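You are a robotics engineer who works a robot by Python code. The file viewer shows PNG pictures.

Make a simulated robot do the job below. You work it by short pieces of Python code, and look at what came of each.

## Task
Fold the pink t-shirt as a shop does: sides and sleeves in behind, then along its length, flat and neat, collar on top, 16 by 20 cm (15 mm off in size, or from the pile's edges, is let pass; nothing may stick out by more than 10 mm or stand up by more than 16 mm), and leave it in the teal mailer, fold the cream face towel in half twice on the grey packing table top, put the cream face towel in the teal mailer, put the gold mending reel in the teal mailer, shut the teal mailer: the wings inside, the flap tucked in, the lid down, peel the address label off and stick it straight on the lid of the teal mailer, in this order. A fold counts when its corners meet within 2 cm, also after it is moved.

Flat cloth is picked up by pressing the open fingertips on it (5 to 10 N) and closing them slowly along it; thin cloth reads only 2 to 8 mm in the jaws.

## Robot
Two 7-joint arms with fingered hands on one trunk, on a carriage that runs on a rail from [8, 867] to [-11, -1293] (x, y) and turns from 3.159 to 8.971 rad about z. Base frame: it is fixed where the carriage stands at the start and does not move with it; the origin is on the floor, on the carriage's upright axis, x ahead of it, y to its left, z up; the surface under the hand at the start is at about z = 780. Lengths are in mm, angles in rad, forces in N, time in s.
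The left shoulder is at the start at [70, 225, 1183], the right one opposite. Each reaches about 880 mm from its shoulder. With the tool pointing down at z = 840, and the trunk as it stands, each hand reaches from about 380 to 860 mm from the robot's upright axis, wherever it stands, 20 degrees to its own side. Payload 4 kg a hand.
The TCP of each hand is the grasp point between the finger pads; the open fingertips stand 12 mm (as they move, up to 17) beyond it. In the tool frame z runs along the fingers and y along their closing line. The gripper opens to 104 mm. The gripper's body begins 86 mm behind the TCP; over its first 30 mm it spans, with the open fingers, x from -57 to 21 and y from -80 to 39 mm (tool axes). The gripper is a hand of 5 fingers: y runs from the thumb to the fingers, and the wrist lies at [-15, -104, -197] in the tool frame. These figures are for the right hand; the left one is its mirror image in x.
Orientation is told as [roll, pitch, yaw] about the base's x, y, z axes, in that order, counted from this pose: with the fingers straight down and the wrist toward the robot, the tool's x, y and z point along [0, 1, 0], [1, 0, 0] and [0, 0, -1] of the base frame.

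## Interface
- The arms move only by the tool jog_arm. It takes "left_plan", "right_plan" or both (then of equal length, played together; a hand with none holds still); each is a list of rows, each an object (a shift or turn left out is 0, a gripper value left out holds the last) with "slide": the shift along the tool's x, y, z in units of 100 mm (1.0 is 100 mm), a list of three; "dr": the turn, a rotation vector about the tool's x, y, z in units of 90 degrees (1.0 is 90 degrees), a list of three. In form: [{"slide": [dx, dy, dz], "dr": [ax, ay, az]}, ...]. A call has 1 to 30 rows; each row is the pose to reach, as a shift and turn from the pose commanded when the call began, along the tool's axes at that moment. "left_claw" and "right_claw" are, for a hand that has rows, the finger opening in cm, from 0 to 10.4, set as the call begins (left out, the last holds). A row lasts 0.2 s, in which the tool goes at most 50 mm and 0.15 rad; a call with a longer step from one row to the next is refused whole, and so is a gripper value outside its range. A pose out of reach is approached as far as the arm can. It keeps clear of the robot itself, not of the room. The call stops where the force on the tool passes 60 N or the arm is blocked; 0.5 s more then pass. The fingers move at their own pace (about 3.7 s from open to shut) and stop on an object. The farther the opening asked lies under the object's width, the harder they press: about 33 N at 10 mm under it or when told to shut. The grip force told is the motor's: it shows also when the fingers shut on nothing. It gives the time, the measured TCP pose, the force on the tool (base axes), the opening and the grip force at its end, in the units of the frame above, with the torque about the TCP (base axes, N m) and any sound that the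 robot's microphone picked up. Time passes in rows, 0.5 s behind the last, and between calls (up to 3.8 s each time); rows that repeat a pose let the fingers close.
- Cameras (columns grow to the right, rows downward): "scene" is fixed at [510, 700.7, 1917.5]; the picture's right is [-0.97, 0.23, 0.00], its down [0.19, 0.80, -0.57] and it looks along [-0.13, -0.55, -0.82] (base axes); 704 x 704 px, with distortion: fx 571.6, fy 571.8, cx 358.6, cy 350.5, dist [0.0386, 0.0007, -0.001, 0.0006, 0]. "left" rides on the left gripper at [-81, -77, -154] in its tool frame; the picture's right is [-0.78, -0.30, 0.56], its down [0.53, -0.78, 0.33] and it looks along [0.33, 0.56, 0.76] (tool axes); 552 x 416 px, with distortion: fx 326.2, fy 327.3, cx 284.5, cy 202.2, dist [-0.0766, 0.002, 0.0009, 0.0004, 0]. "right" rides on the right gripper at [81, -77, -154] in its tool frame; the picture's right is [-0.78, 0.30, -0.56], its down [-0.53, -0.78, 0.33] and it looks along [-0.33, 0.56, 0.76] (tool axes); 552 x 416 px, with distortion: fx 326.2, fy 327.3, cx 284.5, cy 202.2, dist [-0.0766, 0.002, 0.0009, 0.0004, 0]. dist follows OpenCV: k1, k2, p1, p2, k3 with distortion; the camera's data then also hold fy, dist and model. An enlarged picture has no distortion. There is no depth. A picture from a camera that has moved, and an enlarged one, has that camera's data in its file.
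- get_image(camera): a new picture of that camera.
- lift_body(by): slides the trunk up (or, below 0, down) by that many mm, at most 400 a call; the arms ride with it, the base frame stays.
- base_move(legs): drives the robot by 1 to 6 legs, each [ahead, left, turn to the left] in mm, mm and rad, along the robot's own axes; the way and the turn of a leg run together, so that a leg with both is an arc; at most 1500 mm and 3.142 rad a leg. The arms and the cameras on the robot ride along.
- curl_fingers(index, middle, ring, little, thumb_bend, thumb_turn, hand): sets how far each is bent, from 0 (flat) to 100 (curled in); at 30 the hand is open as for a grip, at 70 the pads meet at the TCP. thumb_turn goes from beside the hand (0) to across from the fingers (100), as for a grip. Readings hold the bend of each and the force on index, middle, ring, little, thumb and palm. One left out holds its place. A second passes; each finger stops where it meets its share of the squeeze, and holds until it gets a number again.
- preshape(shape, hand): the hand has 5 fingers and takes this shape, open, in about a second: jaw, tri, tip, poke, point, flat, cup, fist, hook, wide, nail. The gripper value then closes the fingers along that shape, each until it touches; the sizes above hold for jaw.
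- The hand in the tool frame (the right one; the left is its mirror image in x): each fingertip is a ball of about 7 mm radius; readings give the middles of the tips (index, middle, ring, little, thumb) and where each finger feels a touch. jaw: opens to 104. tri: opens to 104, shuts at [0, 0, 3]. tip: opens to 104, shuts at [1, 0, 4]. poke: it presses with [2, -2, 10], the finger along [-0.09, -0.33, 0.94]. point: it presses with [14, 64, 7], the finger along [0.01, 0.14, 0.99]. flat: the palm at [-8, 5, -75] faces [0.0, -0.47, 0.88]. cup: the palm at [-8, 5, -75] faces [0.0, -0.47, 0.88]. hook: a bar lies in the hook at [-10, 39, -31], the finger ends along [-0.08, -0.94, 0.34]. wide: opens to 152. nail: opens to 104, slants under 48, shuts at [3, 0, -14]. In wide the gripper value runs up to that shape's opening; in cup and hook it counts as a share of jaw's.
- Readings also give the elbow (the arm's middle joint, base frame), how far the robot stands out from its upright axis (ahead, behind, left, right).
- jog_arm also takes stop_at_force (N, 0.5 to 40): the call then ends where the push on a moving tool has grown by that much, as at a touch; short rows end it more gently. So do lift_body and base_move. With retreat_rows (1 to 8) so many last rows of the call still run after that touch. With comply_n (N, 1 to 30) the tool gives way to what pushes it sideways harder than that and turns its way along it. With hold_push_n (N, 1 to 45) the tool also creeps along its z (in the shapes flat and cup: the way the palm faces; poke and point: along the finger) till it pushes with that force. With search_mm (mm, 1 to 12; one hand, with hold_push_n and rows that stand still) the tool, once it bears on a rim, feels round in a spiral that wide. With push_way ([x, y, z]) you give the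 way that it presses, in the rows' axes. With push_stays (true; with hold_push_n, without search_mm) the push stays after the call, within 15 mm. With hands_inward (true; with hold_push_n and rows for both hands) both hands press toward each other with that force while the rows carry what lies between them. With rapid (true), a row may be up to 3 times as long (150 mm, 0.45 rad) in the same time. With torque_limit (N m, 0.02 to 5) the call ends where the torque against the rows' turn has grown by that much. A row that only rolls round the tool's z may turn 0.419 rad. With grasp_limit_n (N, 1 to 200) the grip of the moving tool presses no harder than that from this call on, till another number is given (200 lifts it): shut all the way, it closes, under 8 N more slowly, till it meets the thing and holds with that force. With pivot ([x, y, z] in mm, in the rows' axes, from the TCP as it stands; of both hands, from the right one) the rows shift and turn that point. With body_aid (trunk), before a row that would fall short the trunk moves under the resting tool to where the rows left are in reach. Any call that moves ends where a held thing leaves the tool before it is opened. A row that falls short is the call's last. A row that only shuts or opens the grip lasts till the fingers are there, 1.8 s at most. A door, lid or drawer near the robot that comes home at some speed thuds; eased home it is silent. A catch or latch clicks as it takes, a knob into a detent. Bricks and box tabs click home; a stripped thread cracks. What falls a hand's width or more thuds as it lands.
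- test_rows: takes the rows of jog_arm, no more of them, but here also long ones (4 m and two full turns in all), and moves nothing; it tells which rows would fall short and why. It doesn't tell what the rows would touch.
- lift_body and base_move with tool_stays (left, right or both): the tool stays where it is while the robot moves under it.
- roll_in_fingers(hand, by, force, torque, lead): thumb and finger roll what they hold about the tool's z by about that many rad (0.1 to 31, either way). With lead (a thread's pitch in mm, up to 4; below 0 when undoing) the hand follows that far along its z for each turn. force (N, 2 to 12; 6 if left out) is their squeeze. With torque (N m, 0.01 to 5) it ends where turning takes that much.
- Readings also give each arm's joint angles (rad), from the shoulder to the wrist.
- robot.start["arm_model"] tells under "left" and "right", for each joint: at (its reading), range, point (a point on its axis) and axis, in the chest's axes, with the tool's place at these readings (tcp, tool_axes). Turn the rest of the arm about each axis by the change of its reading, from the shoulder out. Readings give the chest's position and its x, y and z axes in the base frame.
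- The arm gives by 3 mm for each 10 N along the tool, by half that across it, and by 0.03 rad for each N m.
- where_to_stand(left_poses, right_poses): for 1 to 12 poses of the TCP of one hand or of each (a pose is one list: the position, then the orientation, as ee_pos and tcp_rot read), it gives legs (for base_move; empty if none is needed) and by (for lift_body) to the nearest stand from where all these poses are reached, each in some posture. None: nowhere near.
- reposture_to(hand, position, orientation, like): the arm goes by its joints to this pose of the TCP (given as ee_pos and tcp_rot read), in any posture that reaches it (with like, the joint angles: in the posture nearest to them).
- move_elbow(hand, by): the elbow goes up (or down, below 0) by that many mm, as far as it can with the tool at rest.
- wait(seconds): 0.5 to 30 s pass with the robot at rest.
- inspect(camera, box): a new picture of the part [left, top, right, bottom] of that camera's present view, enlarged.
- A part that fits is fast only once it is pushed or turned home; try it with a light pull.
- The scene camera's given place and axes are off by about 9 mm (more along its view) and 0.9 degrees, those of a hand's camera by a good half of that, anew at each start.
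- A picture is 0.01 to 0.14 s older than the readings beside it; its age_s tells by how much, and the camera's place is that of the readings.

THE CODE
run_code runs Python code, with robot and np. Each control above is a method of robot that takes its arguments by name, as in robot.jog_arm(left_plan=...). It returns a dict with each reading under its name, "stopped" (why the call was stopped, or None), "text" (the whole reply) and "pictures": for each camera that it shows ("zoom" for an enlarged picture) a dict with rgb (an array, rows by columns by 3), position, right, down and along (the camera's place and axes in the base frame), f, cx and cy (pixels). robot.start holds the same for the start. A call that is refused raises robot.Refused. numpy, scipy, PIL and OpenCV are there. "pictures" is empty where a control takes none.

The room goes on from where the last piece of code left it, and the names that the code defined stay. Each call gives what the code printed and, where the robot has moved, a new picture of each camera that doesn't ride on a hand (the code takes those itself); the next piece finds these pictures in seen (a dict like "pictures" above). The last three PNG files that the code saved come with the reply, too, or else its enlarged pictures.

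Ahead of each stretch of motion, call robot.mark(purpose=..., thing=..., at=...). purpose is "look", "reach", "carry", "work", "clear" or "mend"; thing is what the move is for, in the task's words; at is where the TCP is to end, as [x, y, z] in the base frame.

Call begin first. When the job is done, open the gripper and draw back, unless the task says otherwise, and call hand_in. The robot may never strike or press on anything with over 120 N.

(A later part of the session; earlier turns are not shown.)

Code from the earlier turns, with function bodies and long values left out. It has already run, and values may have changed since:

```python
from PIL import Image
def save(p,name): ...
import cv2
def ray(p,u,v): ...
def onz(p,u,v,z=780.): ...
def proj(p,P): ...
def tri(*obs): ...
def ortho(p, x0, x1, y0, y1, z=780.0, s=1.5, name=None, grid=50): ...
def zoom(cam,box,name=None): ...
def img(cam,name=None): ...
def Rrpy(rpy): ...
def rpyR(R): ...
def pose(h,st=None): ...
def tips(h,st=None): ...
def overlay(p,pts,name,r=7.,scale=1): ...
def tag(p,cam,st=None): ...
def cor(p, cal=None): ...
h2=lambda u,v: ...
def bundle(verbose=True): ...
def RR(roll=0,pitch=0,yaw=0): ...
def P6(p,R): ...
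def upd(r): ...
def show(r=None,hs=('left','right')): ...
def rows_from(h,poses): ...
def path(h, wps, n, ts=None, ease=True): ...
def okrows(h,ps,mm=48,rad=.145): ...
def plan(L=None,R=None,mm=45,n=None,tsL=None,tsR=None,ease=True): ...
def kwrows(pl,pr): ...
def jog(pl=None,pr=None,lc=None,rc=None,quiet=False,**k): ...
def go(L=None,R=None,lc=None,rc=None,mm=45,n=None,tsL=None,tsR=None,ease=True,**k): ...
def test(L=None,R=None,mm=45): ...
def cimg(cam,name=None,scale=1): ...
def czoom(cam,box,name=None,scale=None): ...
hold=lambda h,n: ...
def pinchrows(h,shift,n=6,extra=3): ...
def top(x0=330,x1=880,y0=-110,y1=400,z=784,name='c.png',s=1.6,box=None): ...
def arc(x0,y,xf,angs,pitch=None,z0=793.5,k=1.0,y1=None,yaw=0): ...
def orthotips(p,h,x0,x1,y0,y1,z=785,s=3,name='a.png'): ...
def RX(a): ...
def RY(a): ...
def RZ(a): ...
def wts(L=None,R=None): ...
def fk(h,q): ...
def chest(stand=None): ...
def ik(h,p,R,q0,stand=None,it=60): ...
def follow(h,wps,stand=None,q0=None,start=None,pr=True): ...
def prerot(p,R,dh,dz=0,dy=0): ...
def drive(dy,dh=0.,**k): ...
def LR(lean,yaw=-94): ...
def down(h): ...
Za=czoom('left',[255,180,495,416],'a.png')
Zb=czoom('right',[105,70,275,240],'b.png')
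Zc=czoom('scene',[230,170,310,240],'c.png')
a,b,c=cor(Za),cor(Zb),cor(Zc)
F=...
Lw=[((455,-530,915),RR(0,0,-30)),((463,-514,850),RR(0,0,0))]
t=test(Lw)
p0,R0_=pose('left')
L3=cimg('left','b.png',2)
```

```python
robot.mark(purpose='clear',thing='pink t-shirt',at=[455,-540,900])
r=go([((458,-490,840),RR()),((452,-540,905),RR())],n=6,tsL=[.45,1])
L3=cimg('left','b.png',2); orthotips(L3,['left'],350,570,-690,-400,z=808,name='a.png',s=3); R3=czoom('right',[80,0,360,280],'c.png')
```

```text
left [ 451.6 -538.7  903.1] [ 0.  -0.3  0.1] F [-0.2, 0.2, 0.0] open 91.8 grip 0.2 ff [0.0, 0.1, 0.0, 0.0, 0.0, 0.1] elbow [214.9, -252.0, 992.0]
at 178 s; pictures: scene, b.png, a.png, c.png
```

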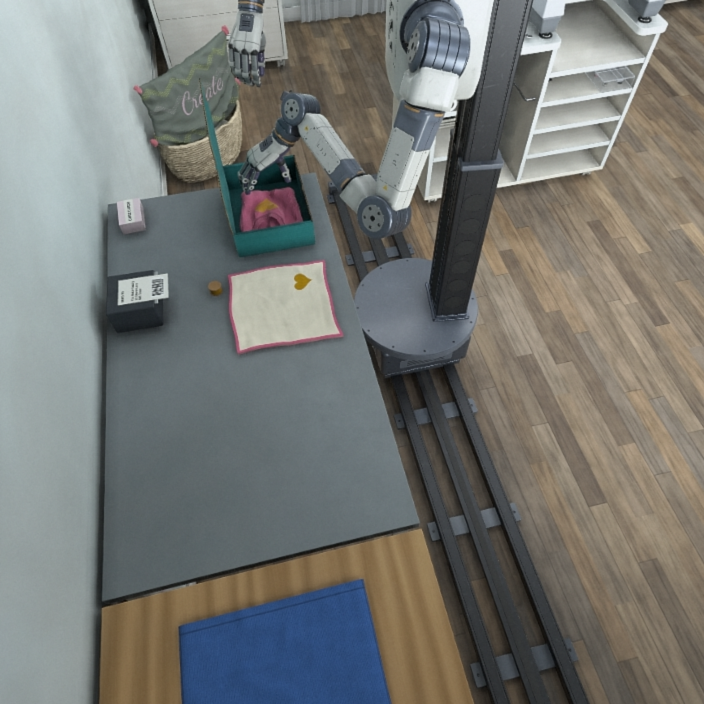

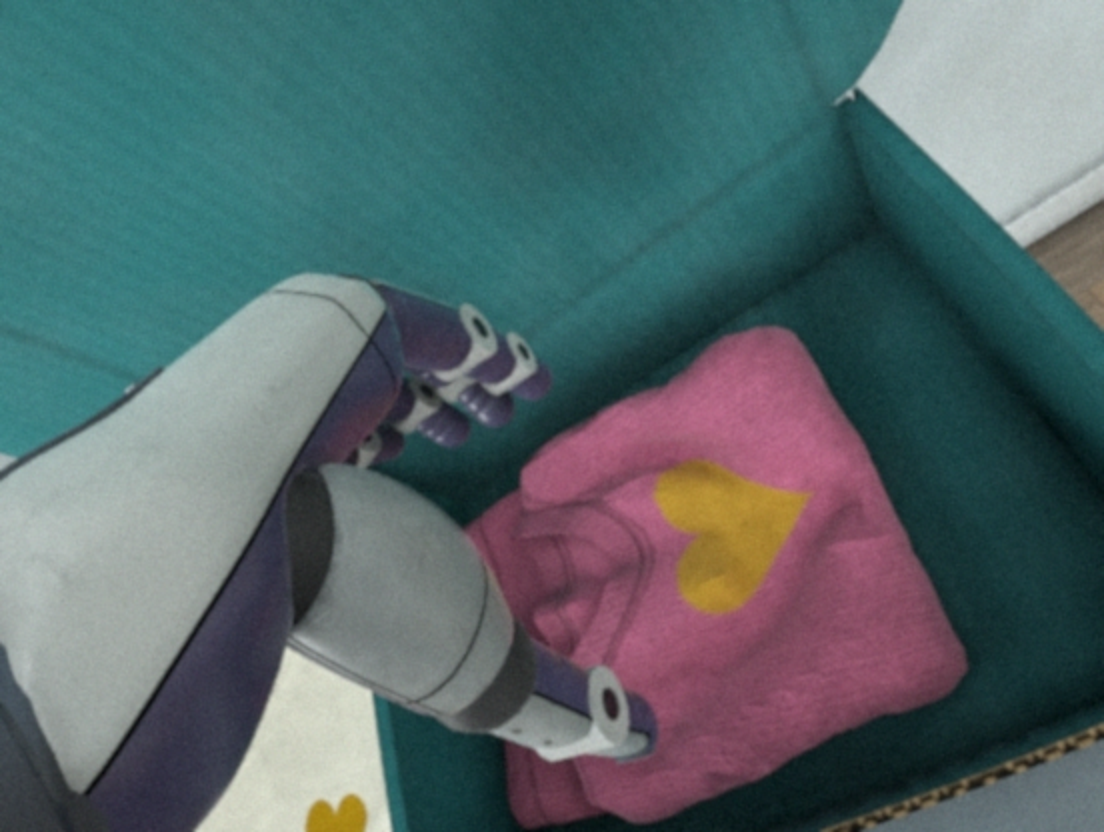

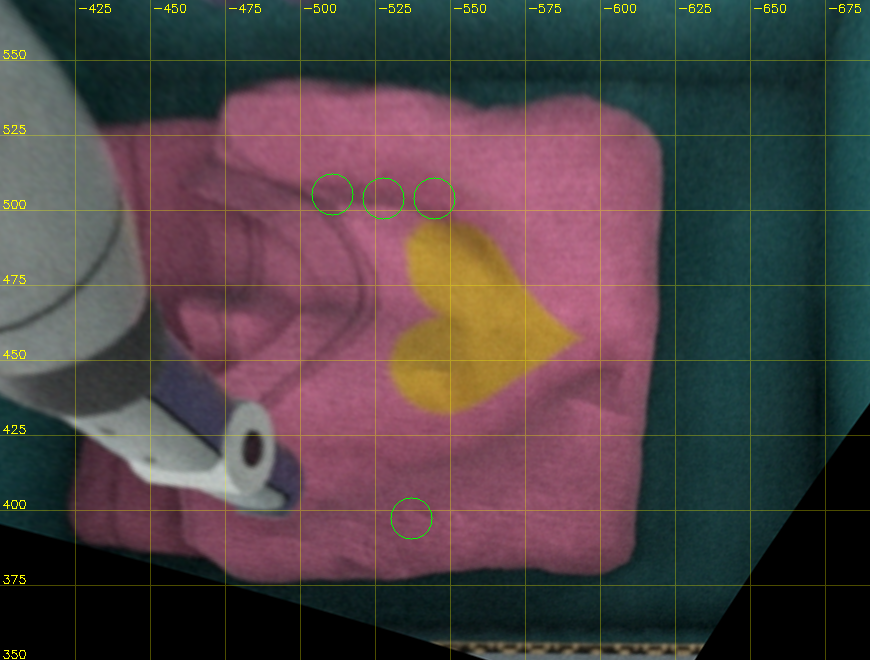

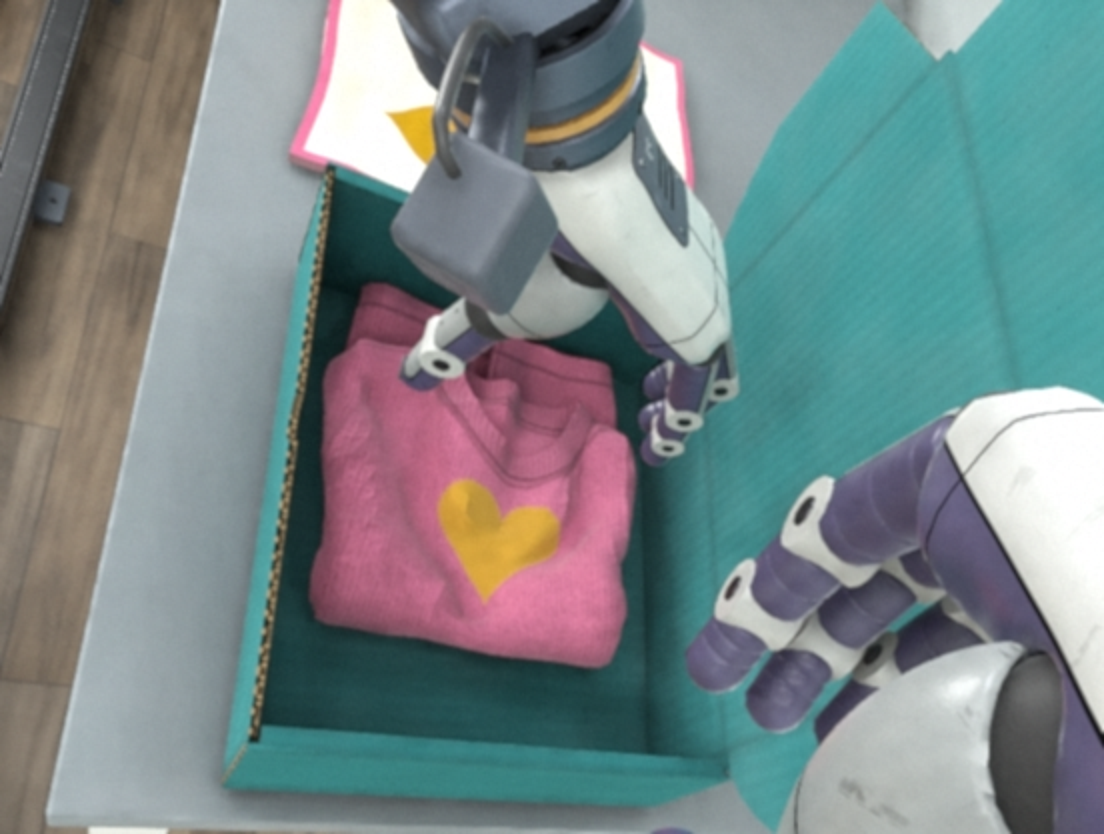

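```python
robot.mark(purpose='work',thing='pink t-shirt',at=[457,-600,800])
r=go([((457,-597,860),RR()),((457,-600,830),RR()),((457,-600,804),RR())],lc=104,mm=22,quiet=True)
r=jog(hold('left',5),None,hold_push_n=12); print(tips('left'))
R3=czoom('right',[80,0,360,280],'a.png')
r=go([((457,-600,835),RR()),((457,-560,870),RR())],n=5,tsL=[.5,1])
L3=cimg('left','b.png',2); R3=czoom('right',[80,0,360,280],'c.png')
```

```text
left [ 457.5 -601.   799.1] [ 0.  -0.7  0.1] F [-0.9, -0.4, 9.4] open 99.5 grip 0.0 ff [0.0, 0.1, 0.1, 0.0, 0.1, 0.0] elbow [204.0, -302.0, 980.0]
[[ 515.2 -606.6  796.8]
 [ 516.  -589.6  795.8]
 [ 516.7 -573.   799.6]
 [ 514.1 -557.8  818.8]
 [ 395.3 -601.   799. ]]
left [ 457.  -559.1  864.9] [0.4 0.8 0.1] F [-0.2, 0.0, 0.1] open 98.5 grip 0.0 ff [0.1, 0.0, 0.1, 0.0, 0.0, 0.1] elbow [211.0, -269.0, 987.0]
at 184 s; pictures: scene, a.png, b.png, c.png
```

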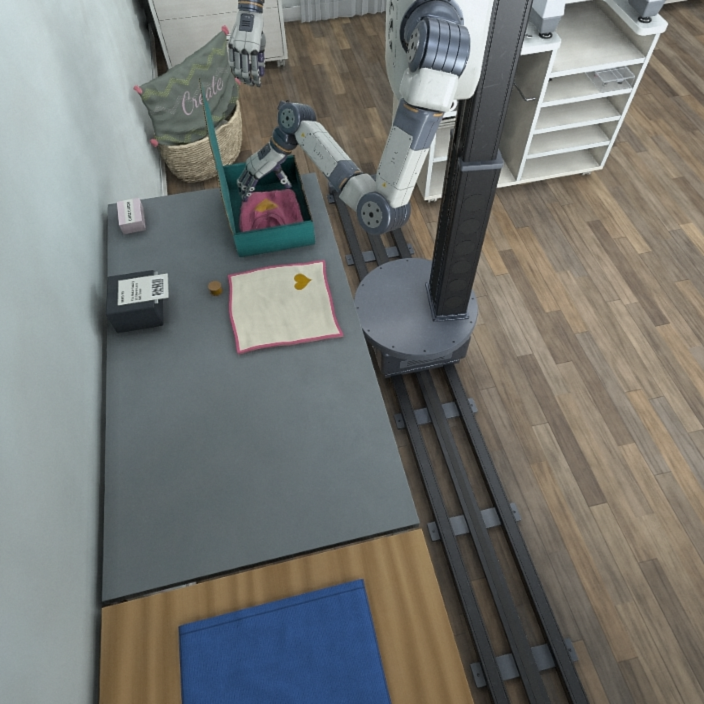

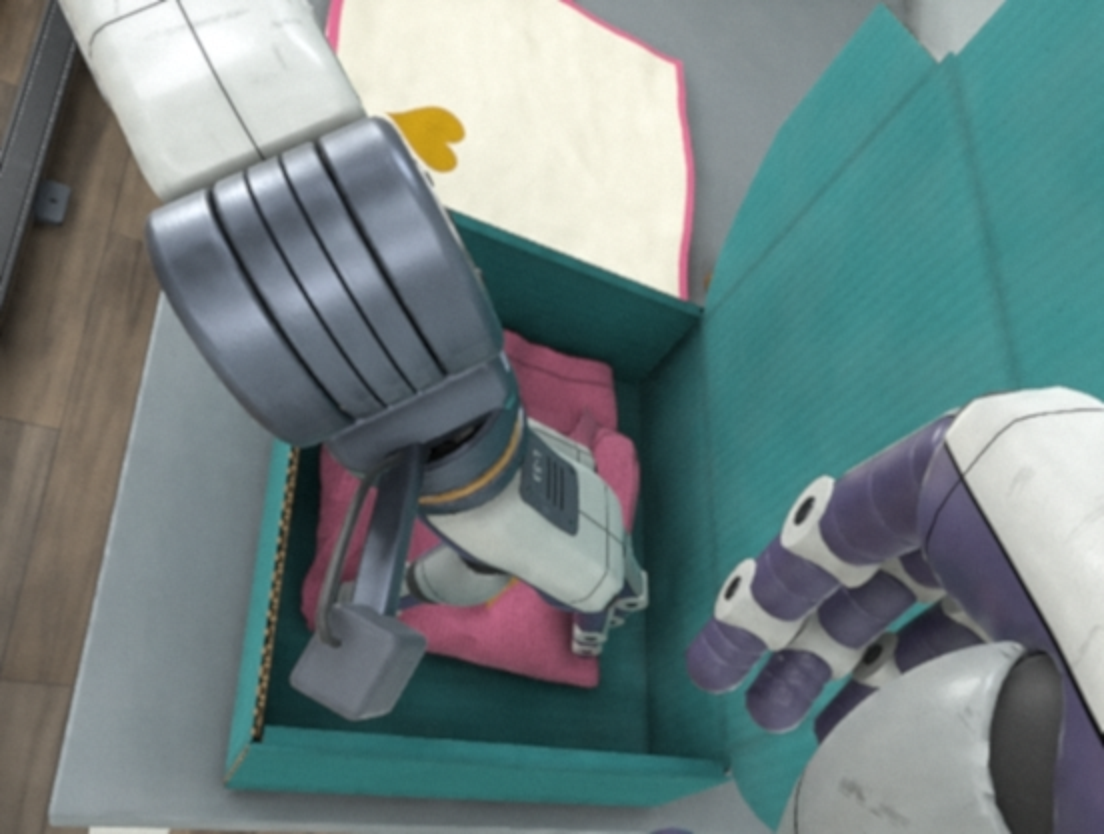

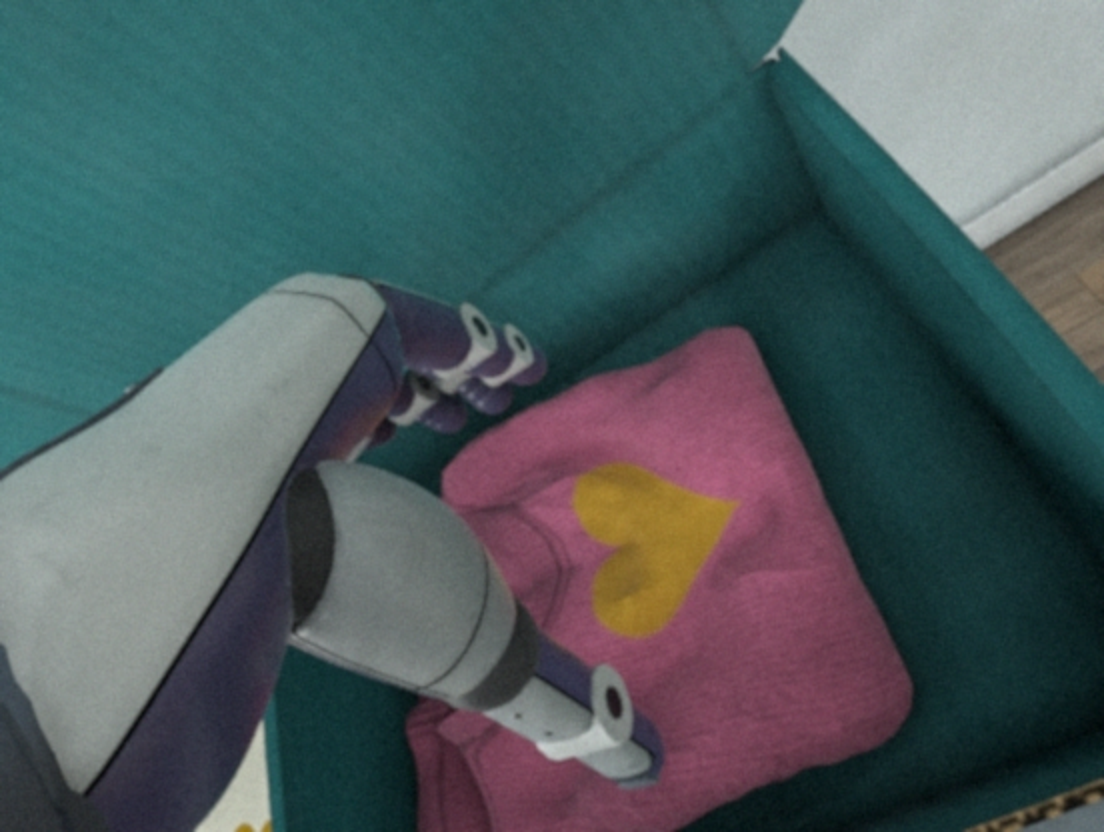

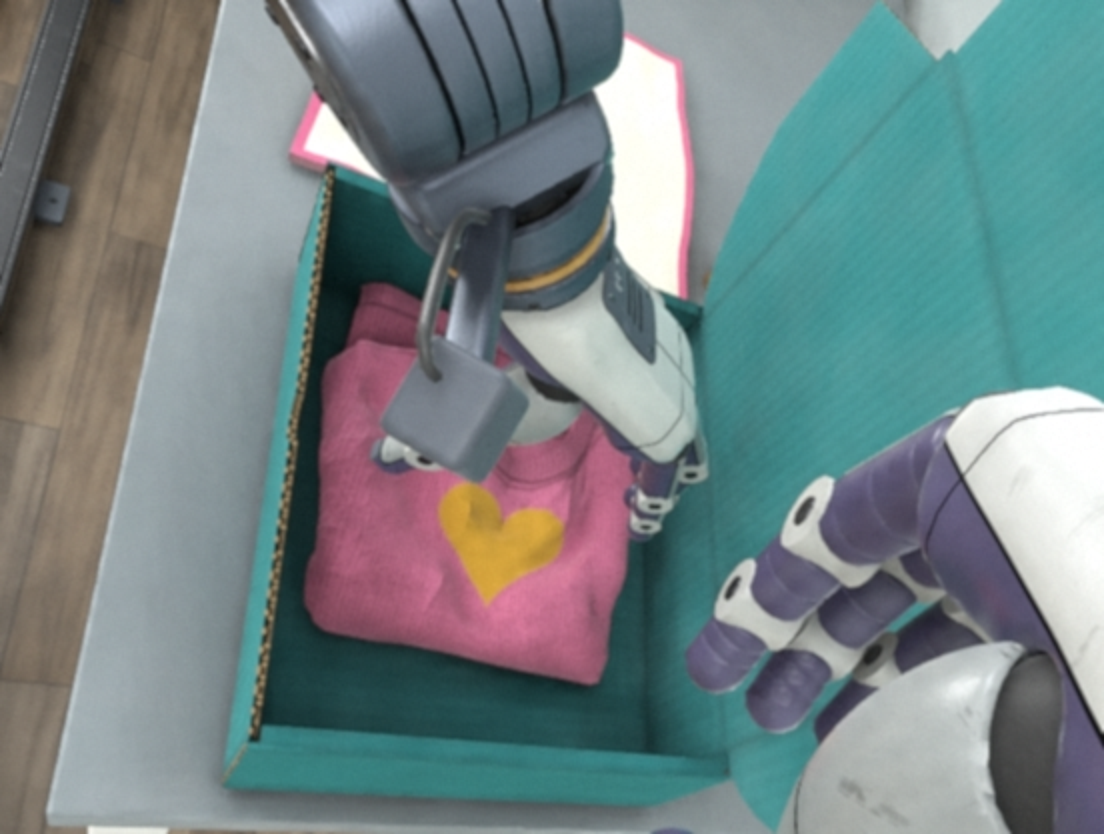

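```python
def pat(x,y,R=None,f=10,zup=838,zdn=803,lc=None):
    R=RR() if R is None else R; p0,R0_=pose('left'); w=[]
    if p0[2]<zup-10: w.append(((p0[0],p0[1],zup-8),R0_))
    w+=[((x,y,max(zup-4,min(p0[2]-10,zup+10))),R),((x,y,zdn),R)]
    go(w,mm=24,lc=lc,quiet=True); jog(hold('left',4),None,hold_push_n=f)
robot.mark(purpose='work',thing='pink t-shirt',at=[459,-545,800])
pat(459,-545,f=12)
robot.mark(purpose='work',thing='pink t-shirt',at=[458,-495,800])
pat(458,-497,f=12)
robot.mark(purpose='clear',thing='pink t-shirt',at=[450,-400,960])
r=go([((458,-497,850),RR()),((455,-480,905),RR(0,0,-8)),((445,-420,960),RR(0,0,-35))],lc=40,mm=35)
L3=cimg('left','b.png',2); orthotips(L3,[],350,570,-690,-400,z=805,name='a.png',s=3); R3=czoom('right',[105,70,275,240],'c.png')
```

```text
left [ 460.1 -546.   799.5] [-0.2 -0.6  0.1] F [-0.8, 0.7, 8.7] open 97.8 grip 0.0 ff [0.1, 0.1, 0.0, 0.1, 0.1, 0.0] elbow [190.0, -256.0, 983.0]
left [ 458.1 -496.6  798.6] [ 0.  -0.3 -0.1] F [-1.9, 1.5, 12.5] open 95.7 grip 0.0 ff [0.0, 0.0, 0.1, 0.1, 0.1, 0.0] elbow [178.0, -214.1, 992.0]
left [ 446.6 -419.4  955.1] [ -0.5   0.7 -35.2] F [0.1, 0.0, 0.0] open 40.6 grip 0.1 ff [0.0, 0.0, 0.0, 0.0, 0.0, 0.0] elbow [205.0, -80.0, 1096.0]
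at 193 s; pictures: scene, b.png, a.png, c.png
```

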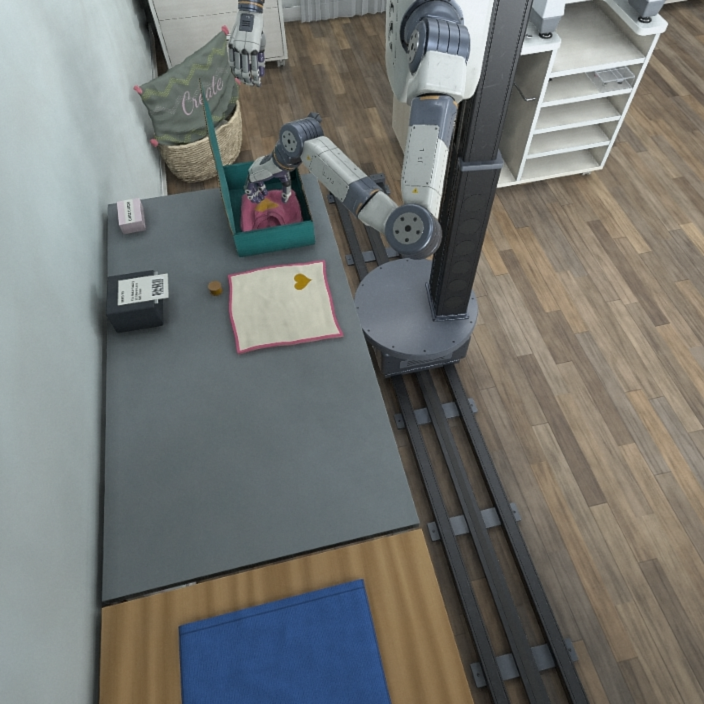

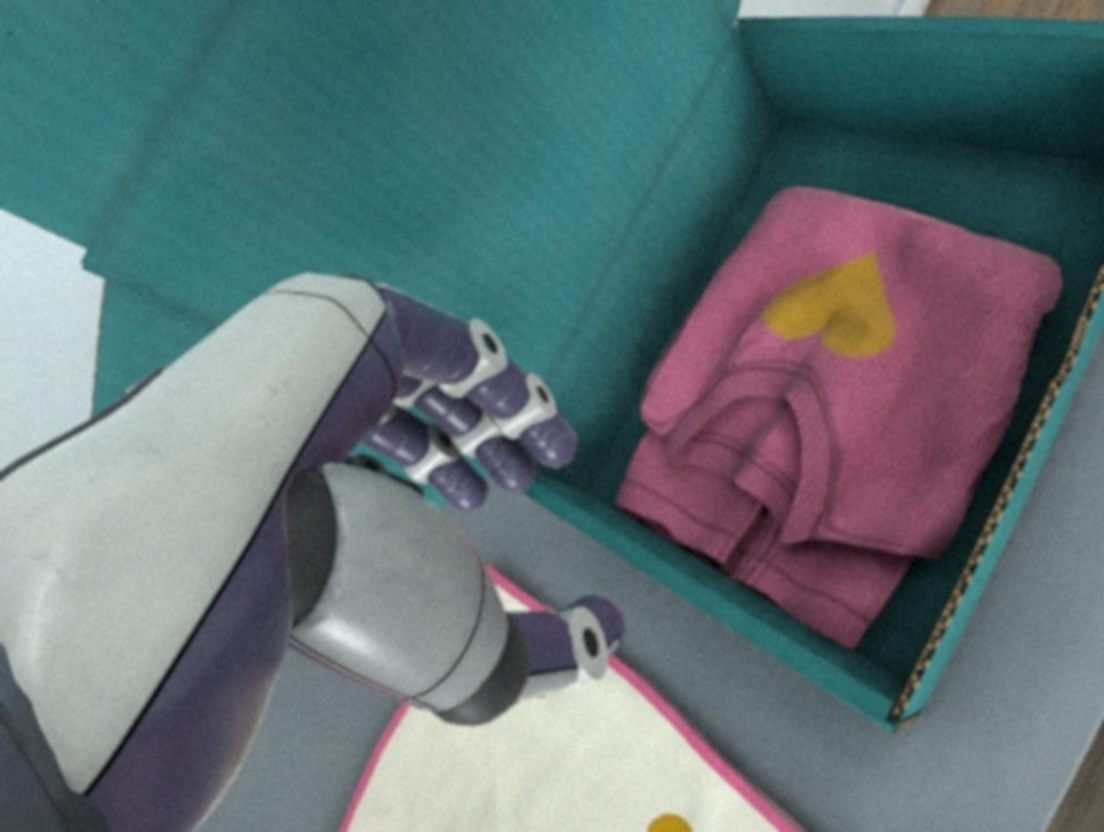

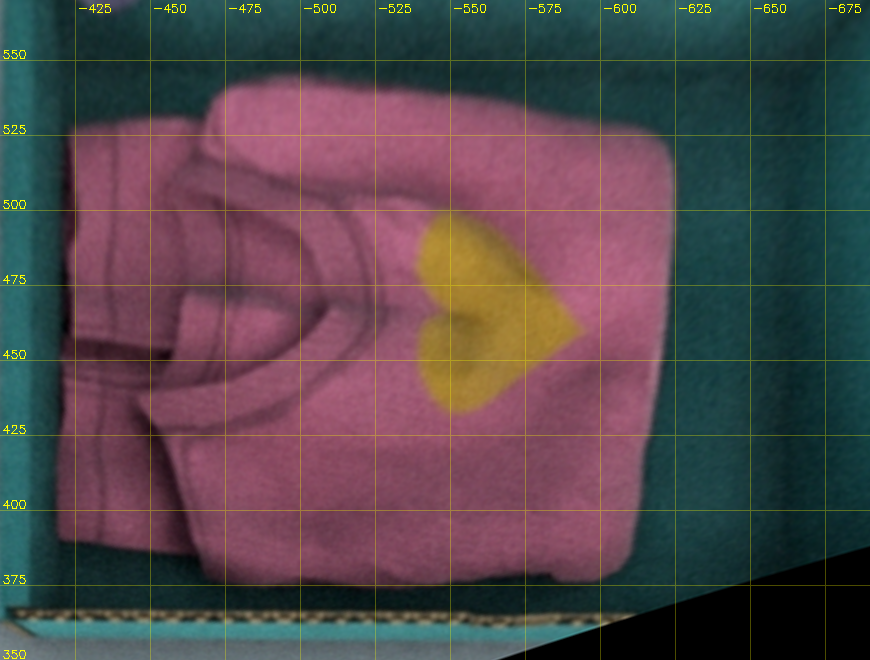

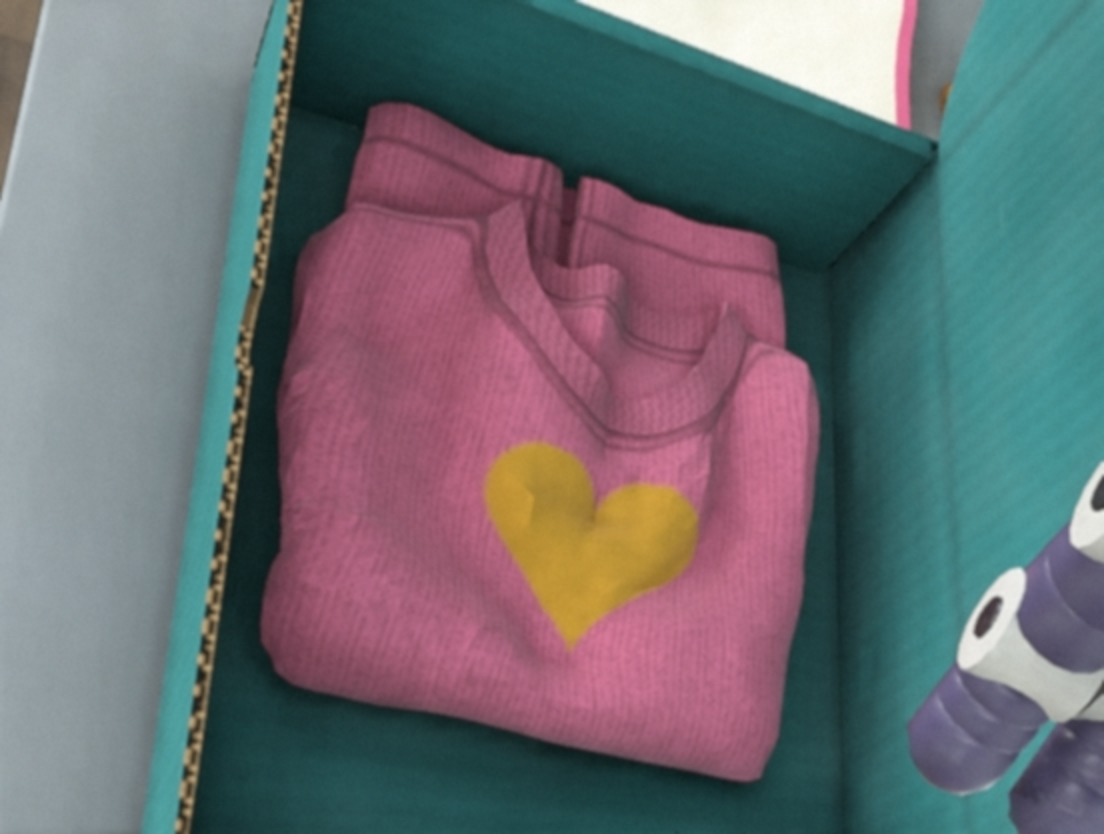

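```python
from scipy import ndimage as ndi
def zoomat(cam,x0,x1,y0,y1,z,n=1,pad=4):
    p=cimg(cam); uv,_=proj(cor(p),[(x,y,zz) for x in(x0,x1) for y in(y0,y1) for zz in(z-20,z+25)]); H,W=p['rgb'].shape[:2]
    b=[max(0,uv[:,0].min()-pad),max(0,uv[:,1].min()-pad),min(W,uv[:,0].max()+pad),min(H,uv[:,1].max()+pad)]
    ps=[czoom(cam,b) for i in range(n)]; q=dict(ps[0]); q['rgb']=np.mean([p['rgb'] for p in ps],0).astype(np.uint8); return cor(q)
def hp(im,s):
    g=np.log(im.astype(np.float32).mean(2)+5); return ndi.gaussian_filter(g,0.5*s)-ndi.gaussian_filter(g,3*s)
def sweep(A,B,x0,x1,y0,y1,zs,s=1.5,win=5,offs=(-1.5,-.75,0,.75,1.5)):
    vols={}
    for o in offs:
        v=[]
        for z in zs:
            a=hp(ortho(A,x0,x1,y0,y1,z=z,s=s),s); b=hp(ortho(B,x0+o,x1+o,y0,y1,z=z,s=s),s); G=lambda u:ndi.gaussian_filter(u,win*s)
            v.append(G(a*b)/np.sqrt(G(a*a)*G(b*b)+1e-12))
        vols[o]=np.array(v)
    return vols
def heightmap(cams,x0,x1,y0,y1,zs,tiles=(2,2),offs=(-2,-1,0,1,2),s=1.5,win=5):
    xs=np.linspace(x0,x1,tiles[0]+1); ys=np.linspace(y0,y1,tiles[1]+1); rowsv=[]
    for i in range(tiles[0])[::-1]:
        row=[]
        for j in range(tiles[1])[::-1]:
            A,Bq=[zoomat(c,xs[i]-8,xs[i+1]+8,ys[j]-8,ys[j+1]+8,np.mean(zs),n=3) for c in cams]
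            row.append(sweep(A,Bq,xs[i],xs[i+1],ys[j],ys[j+1],zs,s,win,offs))
        rowsv.append(row)
    V={o:np.concatenate([np.concatenate([t[o] for t in row],2) for row in rowsv],1) for o in offs}
    sc={o:V[o].max(0).mean() for o in offs}; print({o:round(float(v),3) for o,v in sc.items()}); return V[max(sc,key=sc.get)]
zs=np.arange(782,838,1.5)
V=heightmap(('left','right'),370,550,-630,-414,zs)
def showH(V,zs,x1,y1,s=1.5,name='a.png',step=12,thr=.35):
    Vs=ndi.gaussian_filter(V,(0.7,2,2)); Hh=zs[Vs.argmax(0)]; C=Vs.max(0)
    im=cv2.applyColorMap(np.clip((Hh-zs[0])/(zs[-1]-zs[0])*255,0,255).astype(np.uint8),cv2.COLORMAP_JET)[...,::-1].copy(); im[C<thr]=0
    Image.fromarray(im).resize((im.shape[1]*2,im.shape[0]*2)).save(name); k=int(step*s)
    print('   y',' '.join('%4d'%(y1-j/s) for j in range(k//2,Hh.shape[1],k)))
    for i in range(k//2,Hh.shape[0],k): print('%4d'%(x1-i/s),' '.join('%4d'%Hh[i,j] if C[i,j]>thr else '   .' for j in range(k//2,Hh.shape[1],k)))
    return Hh,C
Hh,C=showH(V,zs,550,-414)
```

```text
{-2: 0.597, -1: 0.687, 0: 0.6, 1: 0.552, 2: 0.517}
   y -420 -432 -444 -456 -468 -480 -492 -504 -516 -528 -540 -552 -564 -576 -588 -600 -612 -624
 544  794  794  792  795  798  798  798  804  792  803  803  803  801  801  801  800  800    .
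 532  795  795  795  794  797  798  804  806  806  806  804  806  804  803  803  803  801  800
 520  795  795  816  810  795  797  797  798  800  801  807  807  807  804  804  803  801  795
 508  795  795  791    .  798  798  798  800  804  807  806  801  800  810  812  813    .  797
 496  792  794  789  789  789  791    .  804  804  809  807  806  803  803  813  813  797  797
 484  792  792  789    .    .  791    .  783  804  804  804  806  804  804    .  812  797  797
 472  797  797  792  803  803  804  804  788    .  803  804  803  806  804  806  807  797  797
 460  797  798  794  792  794  810  813  815  813  810  810  807  806  804  801  800  797  797
 448  795  795  794  792    .  813  815  815  815  813  812  812  807  801  800  801  797  797
 436  794  794  801  800  809  812  812  815  815  813  812  812  803  801  801  810  797  797
 424  794  792  798  800  801  803  810  813  813    .  804  803  803  803  809    .  795  795
 412  798  797    .  800  800  798  797  797  801  804    .  806    .    .    .    .  794  794
 400  798  786  786  801  801  803  797  797  801  809  813  813  813  819  818    .  794  794
 388  794  788  786  789  795  788  800  801  803  809  812  801  800  801  801  794  794  794
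 376  785  785  788  792  789  785  795  798  798  833  803  801  801  803  801  794  794  794
at 193 s; pictures: a.png
```

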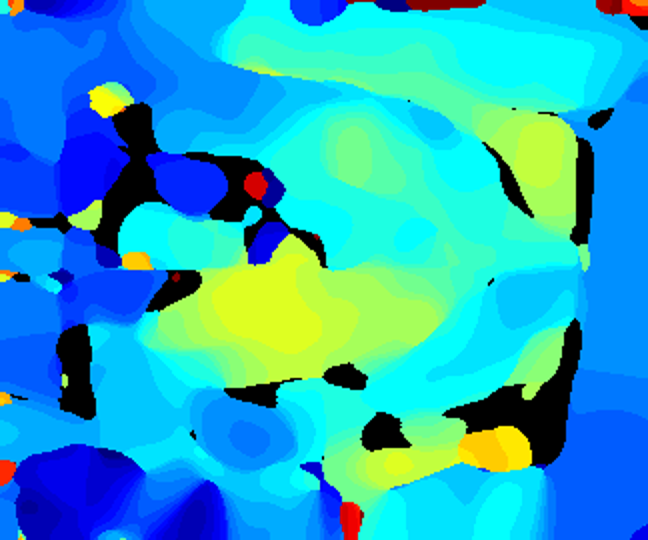

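```python
Rp=RR(0,0,-90)
robot.mark(purpose='work',thing='pink t-shirt',at=[398,-580,800])
r=go([((420,-530,905),RR(0,0,-75)),((399,-580,845),Rp),((399,-580,804),Rp)],lc=26,mm=32,quiet=True); jog(hold('left',4),None,hold_push_n=12)
robot.mark(purpose='work',thing='pink t-shirt',at=[484,-584,800])
pat(484,-584,Rp,f=12)
robot.mark(purpose='work',thing='pink t-shirt',at=[438,-508,800])
pat(438,-508,Rp,f=12)
robot.mark(purpose='clear',thing='pink t-shirt',at=[446,-420,958])
r=go([((438,-508,850),Rp),((441,-485,905),RR(0,0,-75)),((446,-420,958),RR(0,0,-35))],mm=35)
L3=cimg('left'); orthotips(L3,[],350,570,-690,-400,z=803,name='b.png',s=3); R3=czoom('right',[105,70,275,240],'c.png')
V=heightmap(('left','right'),370,550,-630,-414,zs,offs=(-1.5,-1,-.5)); Hh,C=showH(V,zs,550,-414)
```

```text
left [ 398.9 -581.2  802.2] [ -0.2  -0.3 -89.8] F [-1.4, 1.2, 11.3] open 26.7 grip 0.1 ff [0.0, 0.0, 0.1, 0.0, 0.1, 0.0] elbow [260.0, -198.0, 1034.0]
left [ 484.5 -583.8  802.4] [  0.3   0.2 -90.2] F [-1.1, 2.8, 12.7] open 25.9 grip 0.1 ff [0.0, 0.0, 0.1, 0.0, 0.0, 0.0] elbow [300.0, -234.0, 1047.0]
left [ 438.  -507.8  802.3] [  0.   -0.2 -89.7] F [-0.6, 2.0, 12.1] open 25.9 grip 0.1 ff [0.0, 0.0, 0.0, 0.0, 0.1, 0.0] elbow [257.0, -156.0, 1057.0]
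left [ 446.8 -419.7  953.1] [ -0.2   0.3 -35.2] F [-0.1, -0.1, 0.3] open 26.5 grip 0.1 ff [0.1, 0.0, 0.1, 0.0, 0.0, 0.2] elbow [207.0, -77.0, 1101.0]
{-1.5: 0.649, -1: 0.678, -0.5: 0.637}
   y -420 -432 -444 -456 -468 -480 -492 -504 -516 -528 -540 -552 -564 -576 -588 -600 -612 -624
 544  794  794  792  794  798  798  803  803  803  803  803  803  801  801  801  800  798    .
 532  795  795  794  792  795  797  804  806  806  806  804  806  803  803  803  803  801  800
 520  794  795  792  794  795  797  798  801  800  801  801  807  807  804  803  803  801  798
 508  794  795  791    .  800  801  801  804  806  804  806  807  801  809  809  810    .    .
 496  791  791  789  788  789  789    .  807  807  807  809  809  801  803  809  809    .  798
 484  792  792  789    .  791  791    .  804  804  804  806  807  806  804  807  809    .  797
 472  797  797  792  800  800  800  800  803  803    .  807  807  810  806  804  806    .  794
 460  797  798  792  791  791    .  807  809  807    .  809  809    .    .  800  801  794  794
 448  795  795  791  791  791    .  807  809  810  812  810  809  806  801  800  800  794  794
 436  794  794    .  797  800  801  806  810  812  810  810  807  804  803  804  807  794  794
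 424  794  792  797  797  798  798  800  803  803  803  803  801  801  804  807    .  792  792
 412  798  797  797  798  798  798  798  798  801  803  803  804  806    .    .    .  792  792
 400  798  786  788  798  798  800  798  798  804  809    .  813  812  816  816    .  792  792
 388  792  788  788  791  798  795  803  806  807  810  813  800  800  803  801  794  792  791
 376  797  786  789  797  795  789  795  798  804  809  803  801  800  803  801  795  792  792
at 208 s; pictures: scene, b.png, c.png, a.png
```

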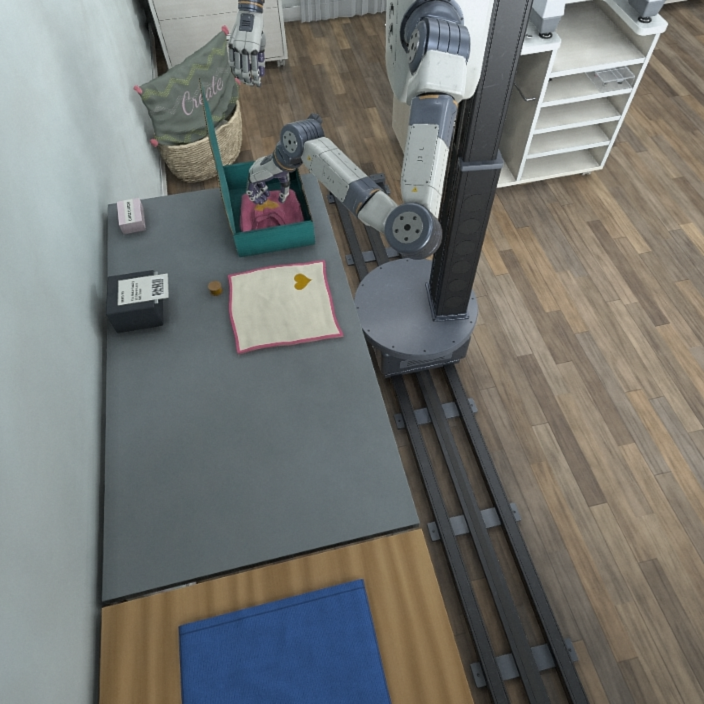

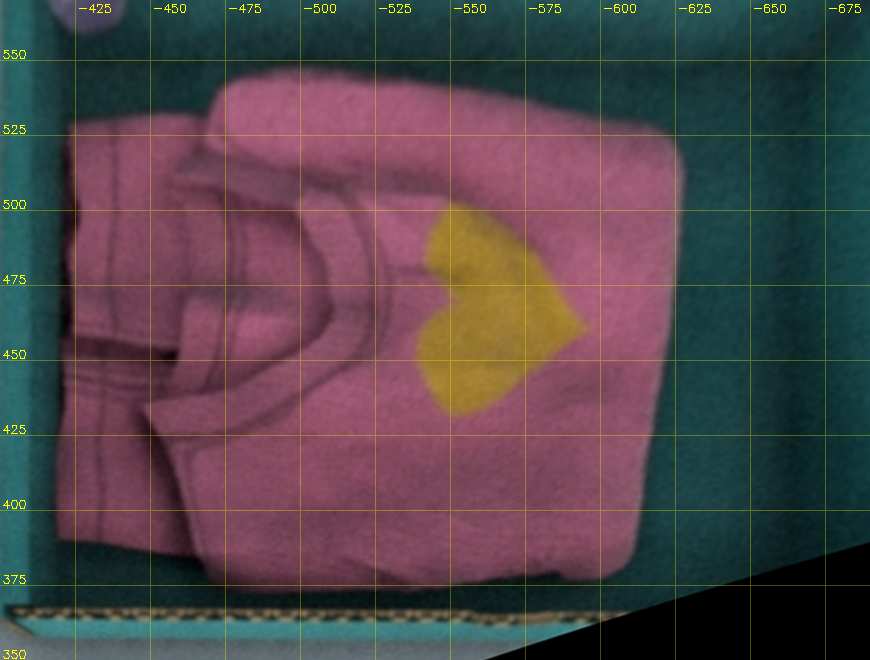

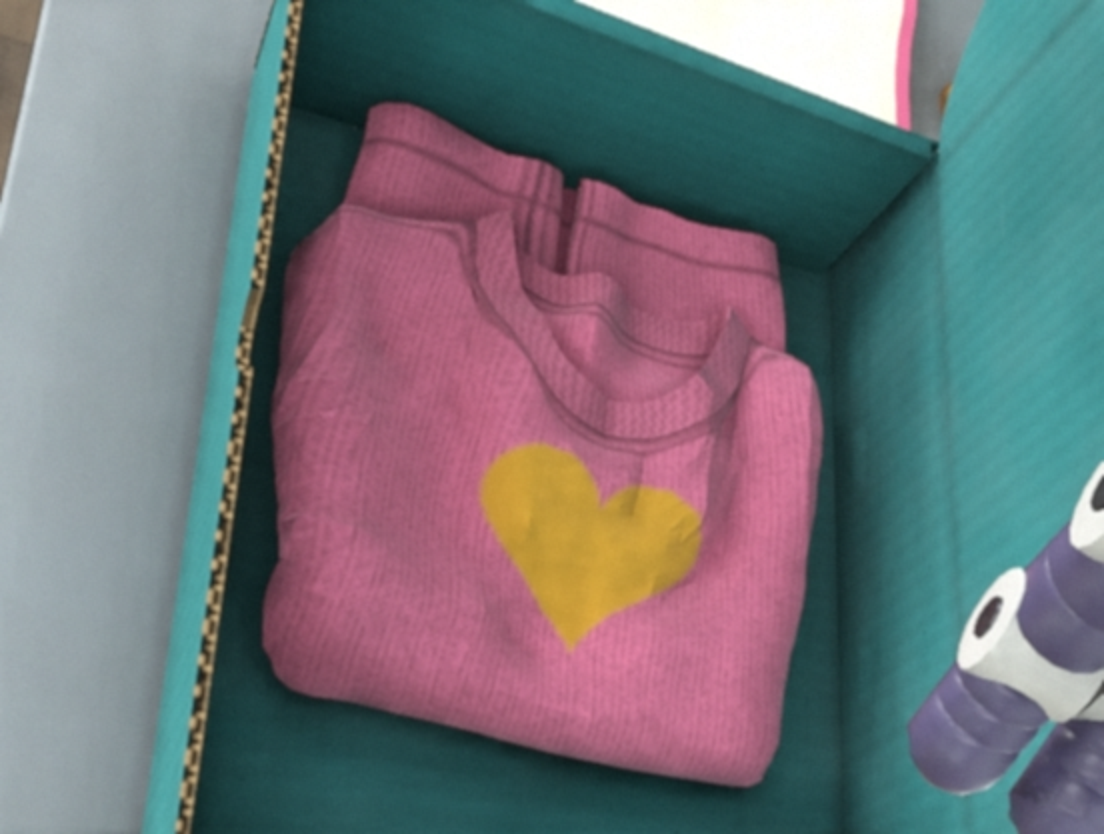

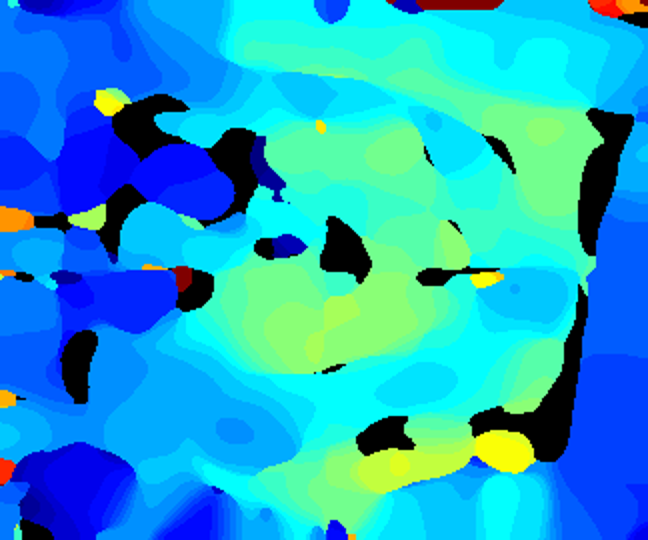

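```python
robot.mark(purpose='work',thing='pink t-shirt',at=[468,-515,801])
r=go([((460,-480,915),RR(0,0,-10)),((469,-515,850),RR()),((469,-515,804),RR())],lc=104,mm=18,quiet=True)
r=jog(hold('left',4),None,hold_push_n=5); print(tips('left'))
r=upd(robot.curl_fingers(hand='left',index=40,middle=40,ring=40)); show(r,['left']); print(tips('left'))
R3=czoom('right',[105,70,275,240],'a.png')
robot.mark(purpose='clear',thing='pink t-shirt',at=[446,-420,958])
r=go([((468,-515,850),RR()),((458,-485,905),RR(0,0,-10)),((446,-420,958),RR(0,0,-35))],mm=35)
L3=cimg('left'); orthotips(L3,[],350,570,-690,-400,z=803,name='b.png',s=3); R3=czoom('right',[105,70,275,240],'c.png')
```

```text
left [ 468.5 -514.4  800.9] [ 0.4  0.  -0.2] F [-0.6, 0.6, 3.5] open 91.8 grip 0.0 ff [0.0, 0.0, 0.0, 0.0, 0.0, 0.0] elbow [192.0, -230.0, 991.0]
[[ 527.7 -520.4  797.7]
 [ 527.2 -503.8  797.2]
 [ 528.3 -486.   801.4]
 [ 524.6 -471.5  820.2]
 [ 411.3 -515.3  799.7]]
left [ 469.  -514.5  800.9] [ 0.4  0.  -0.3] F [0.3, 0.5, 4.2] open 100.0 grip 0.0 ff [0.0, 0.0, 0.0, 0.0, 0.1, 0.0] elbow [193.0, -230.0, 991.0]
[[ 528.2 -520.6  797.7]
 [ 518.1 -503.6  797.1]
 [ 516.2 -487.2  801.1]
 [ 525.2 -471.7  820.2]
 [ 413.5 -515.1  798.4]]
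STOPPED: stopped in row 4 (left hand): the held thing left the tool; the commanded pose is now the measured one
left [ 464.1 -506.4  872.4] [-0.2  0.1 -3.6] F [-0.1, 0.0, -0.2] open 100.0 grip 0.0 ff [0.0, 0.1, 0.1, 0.1, 0.0, 0.0] elbow [203.0, -215.0, 999.0]
at 217 s; pictures: scene, a.png, b.png, c.png
```

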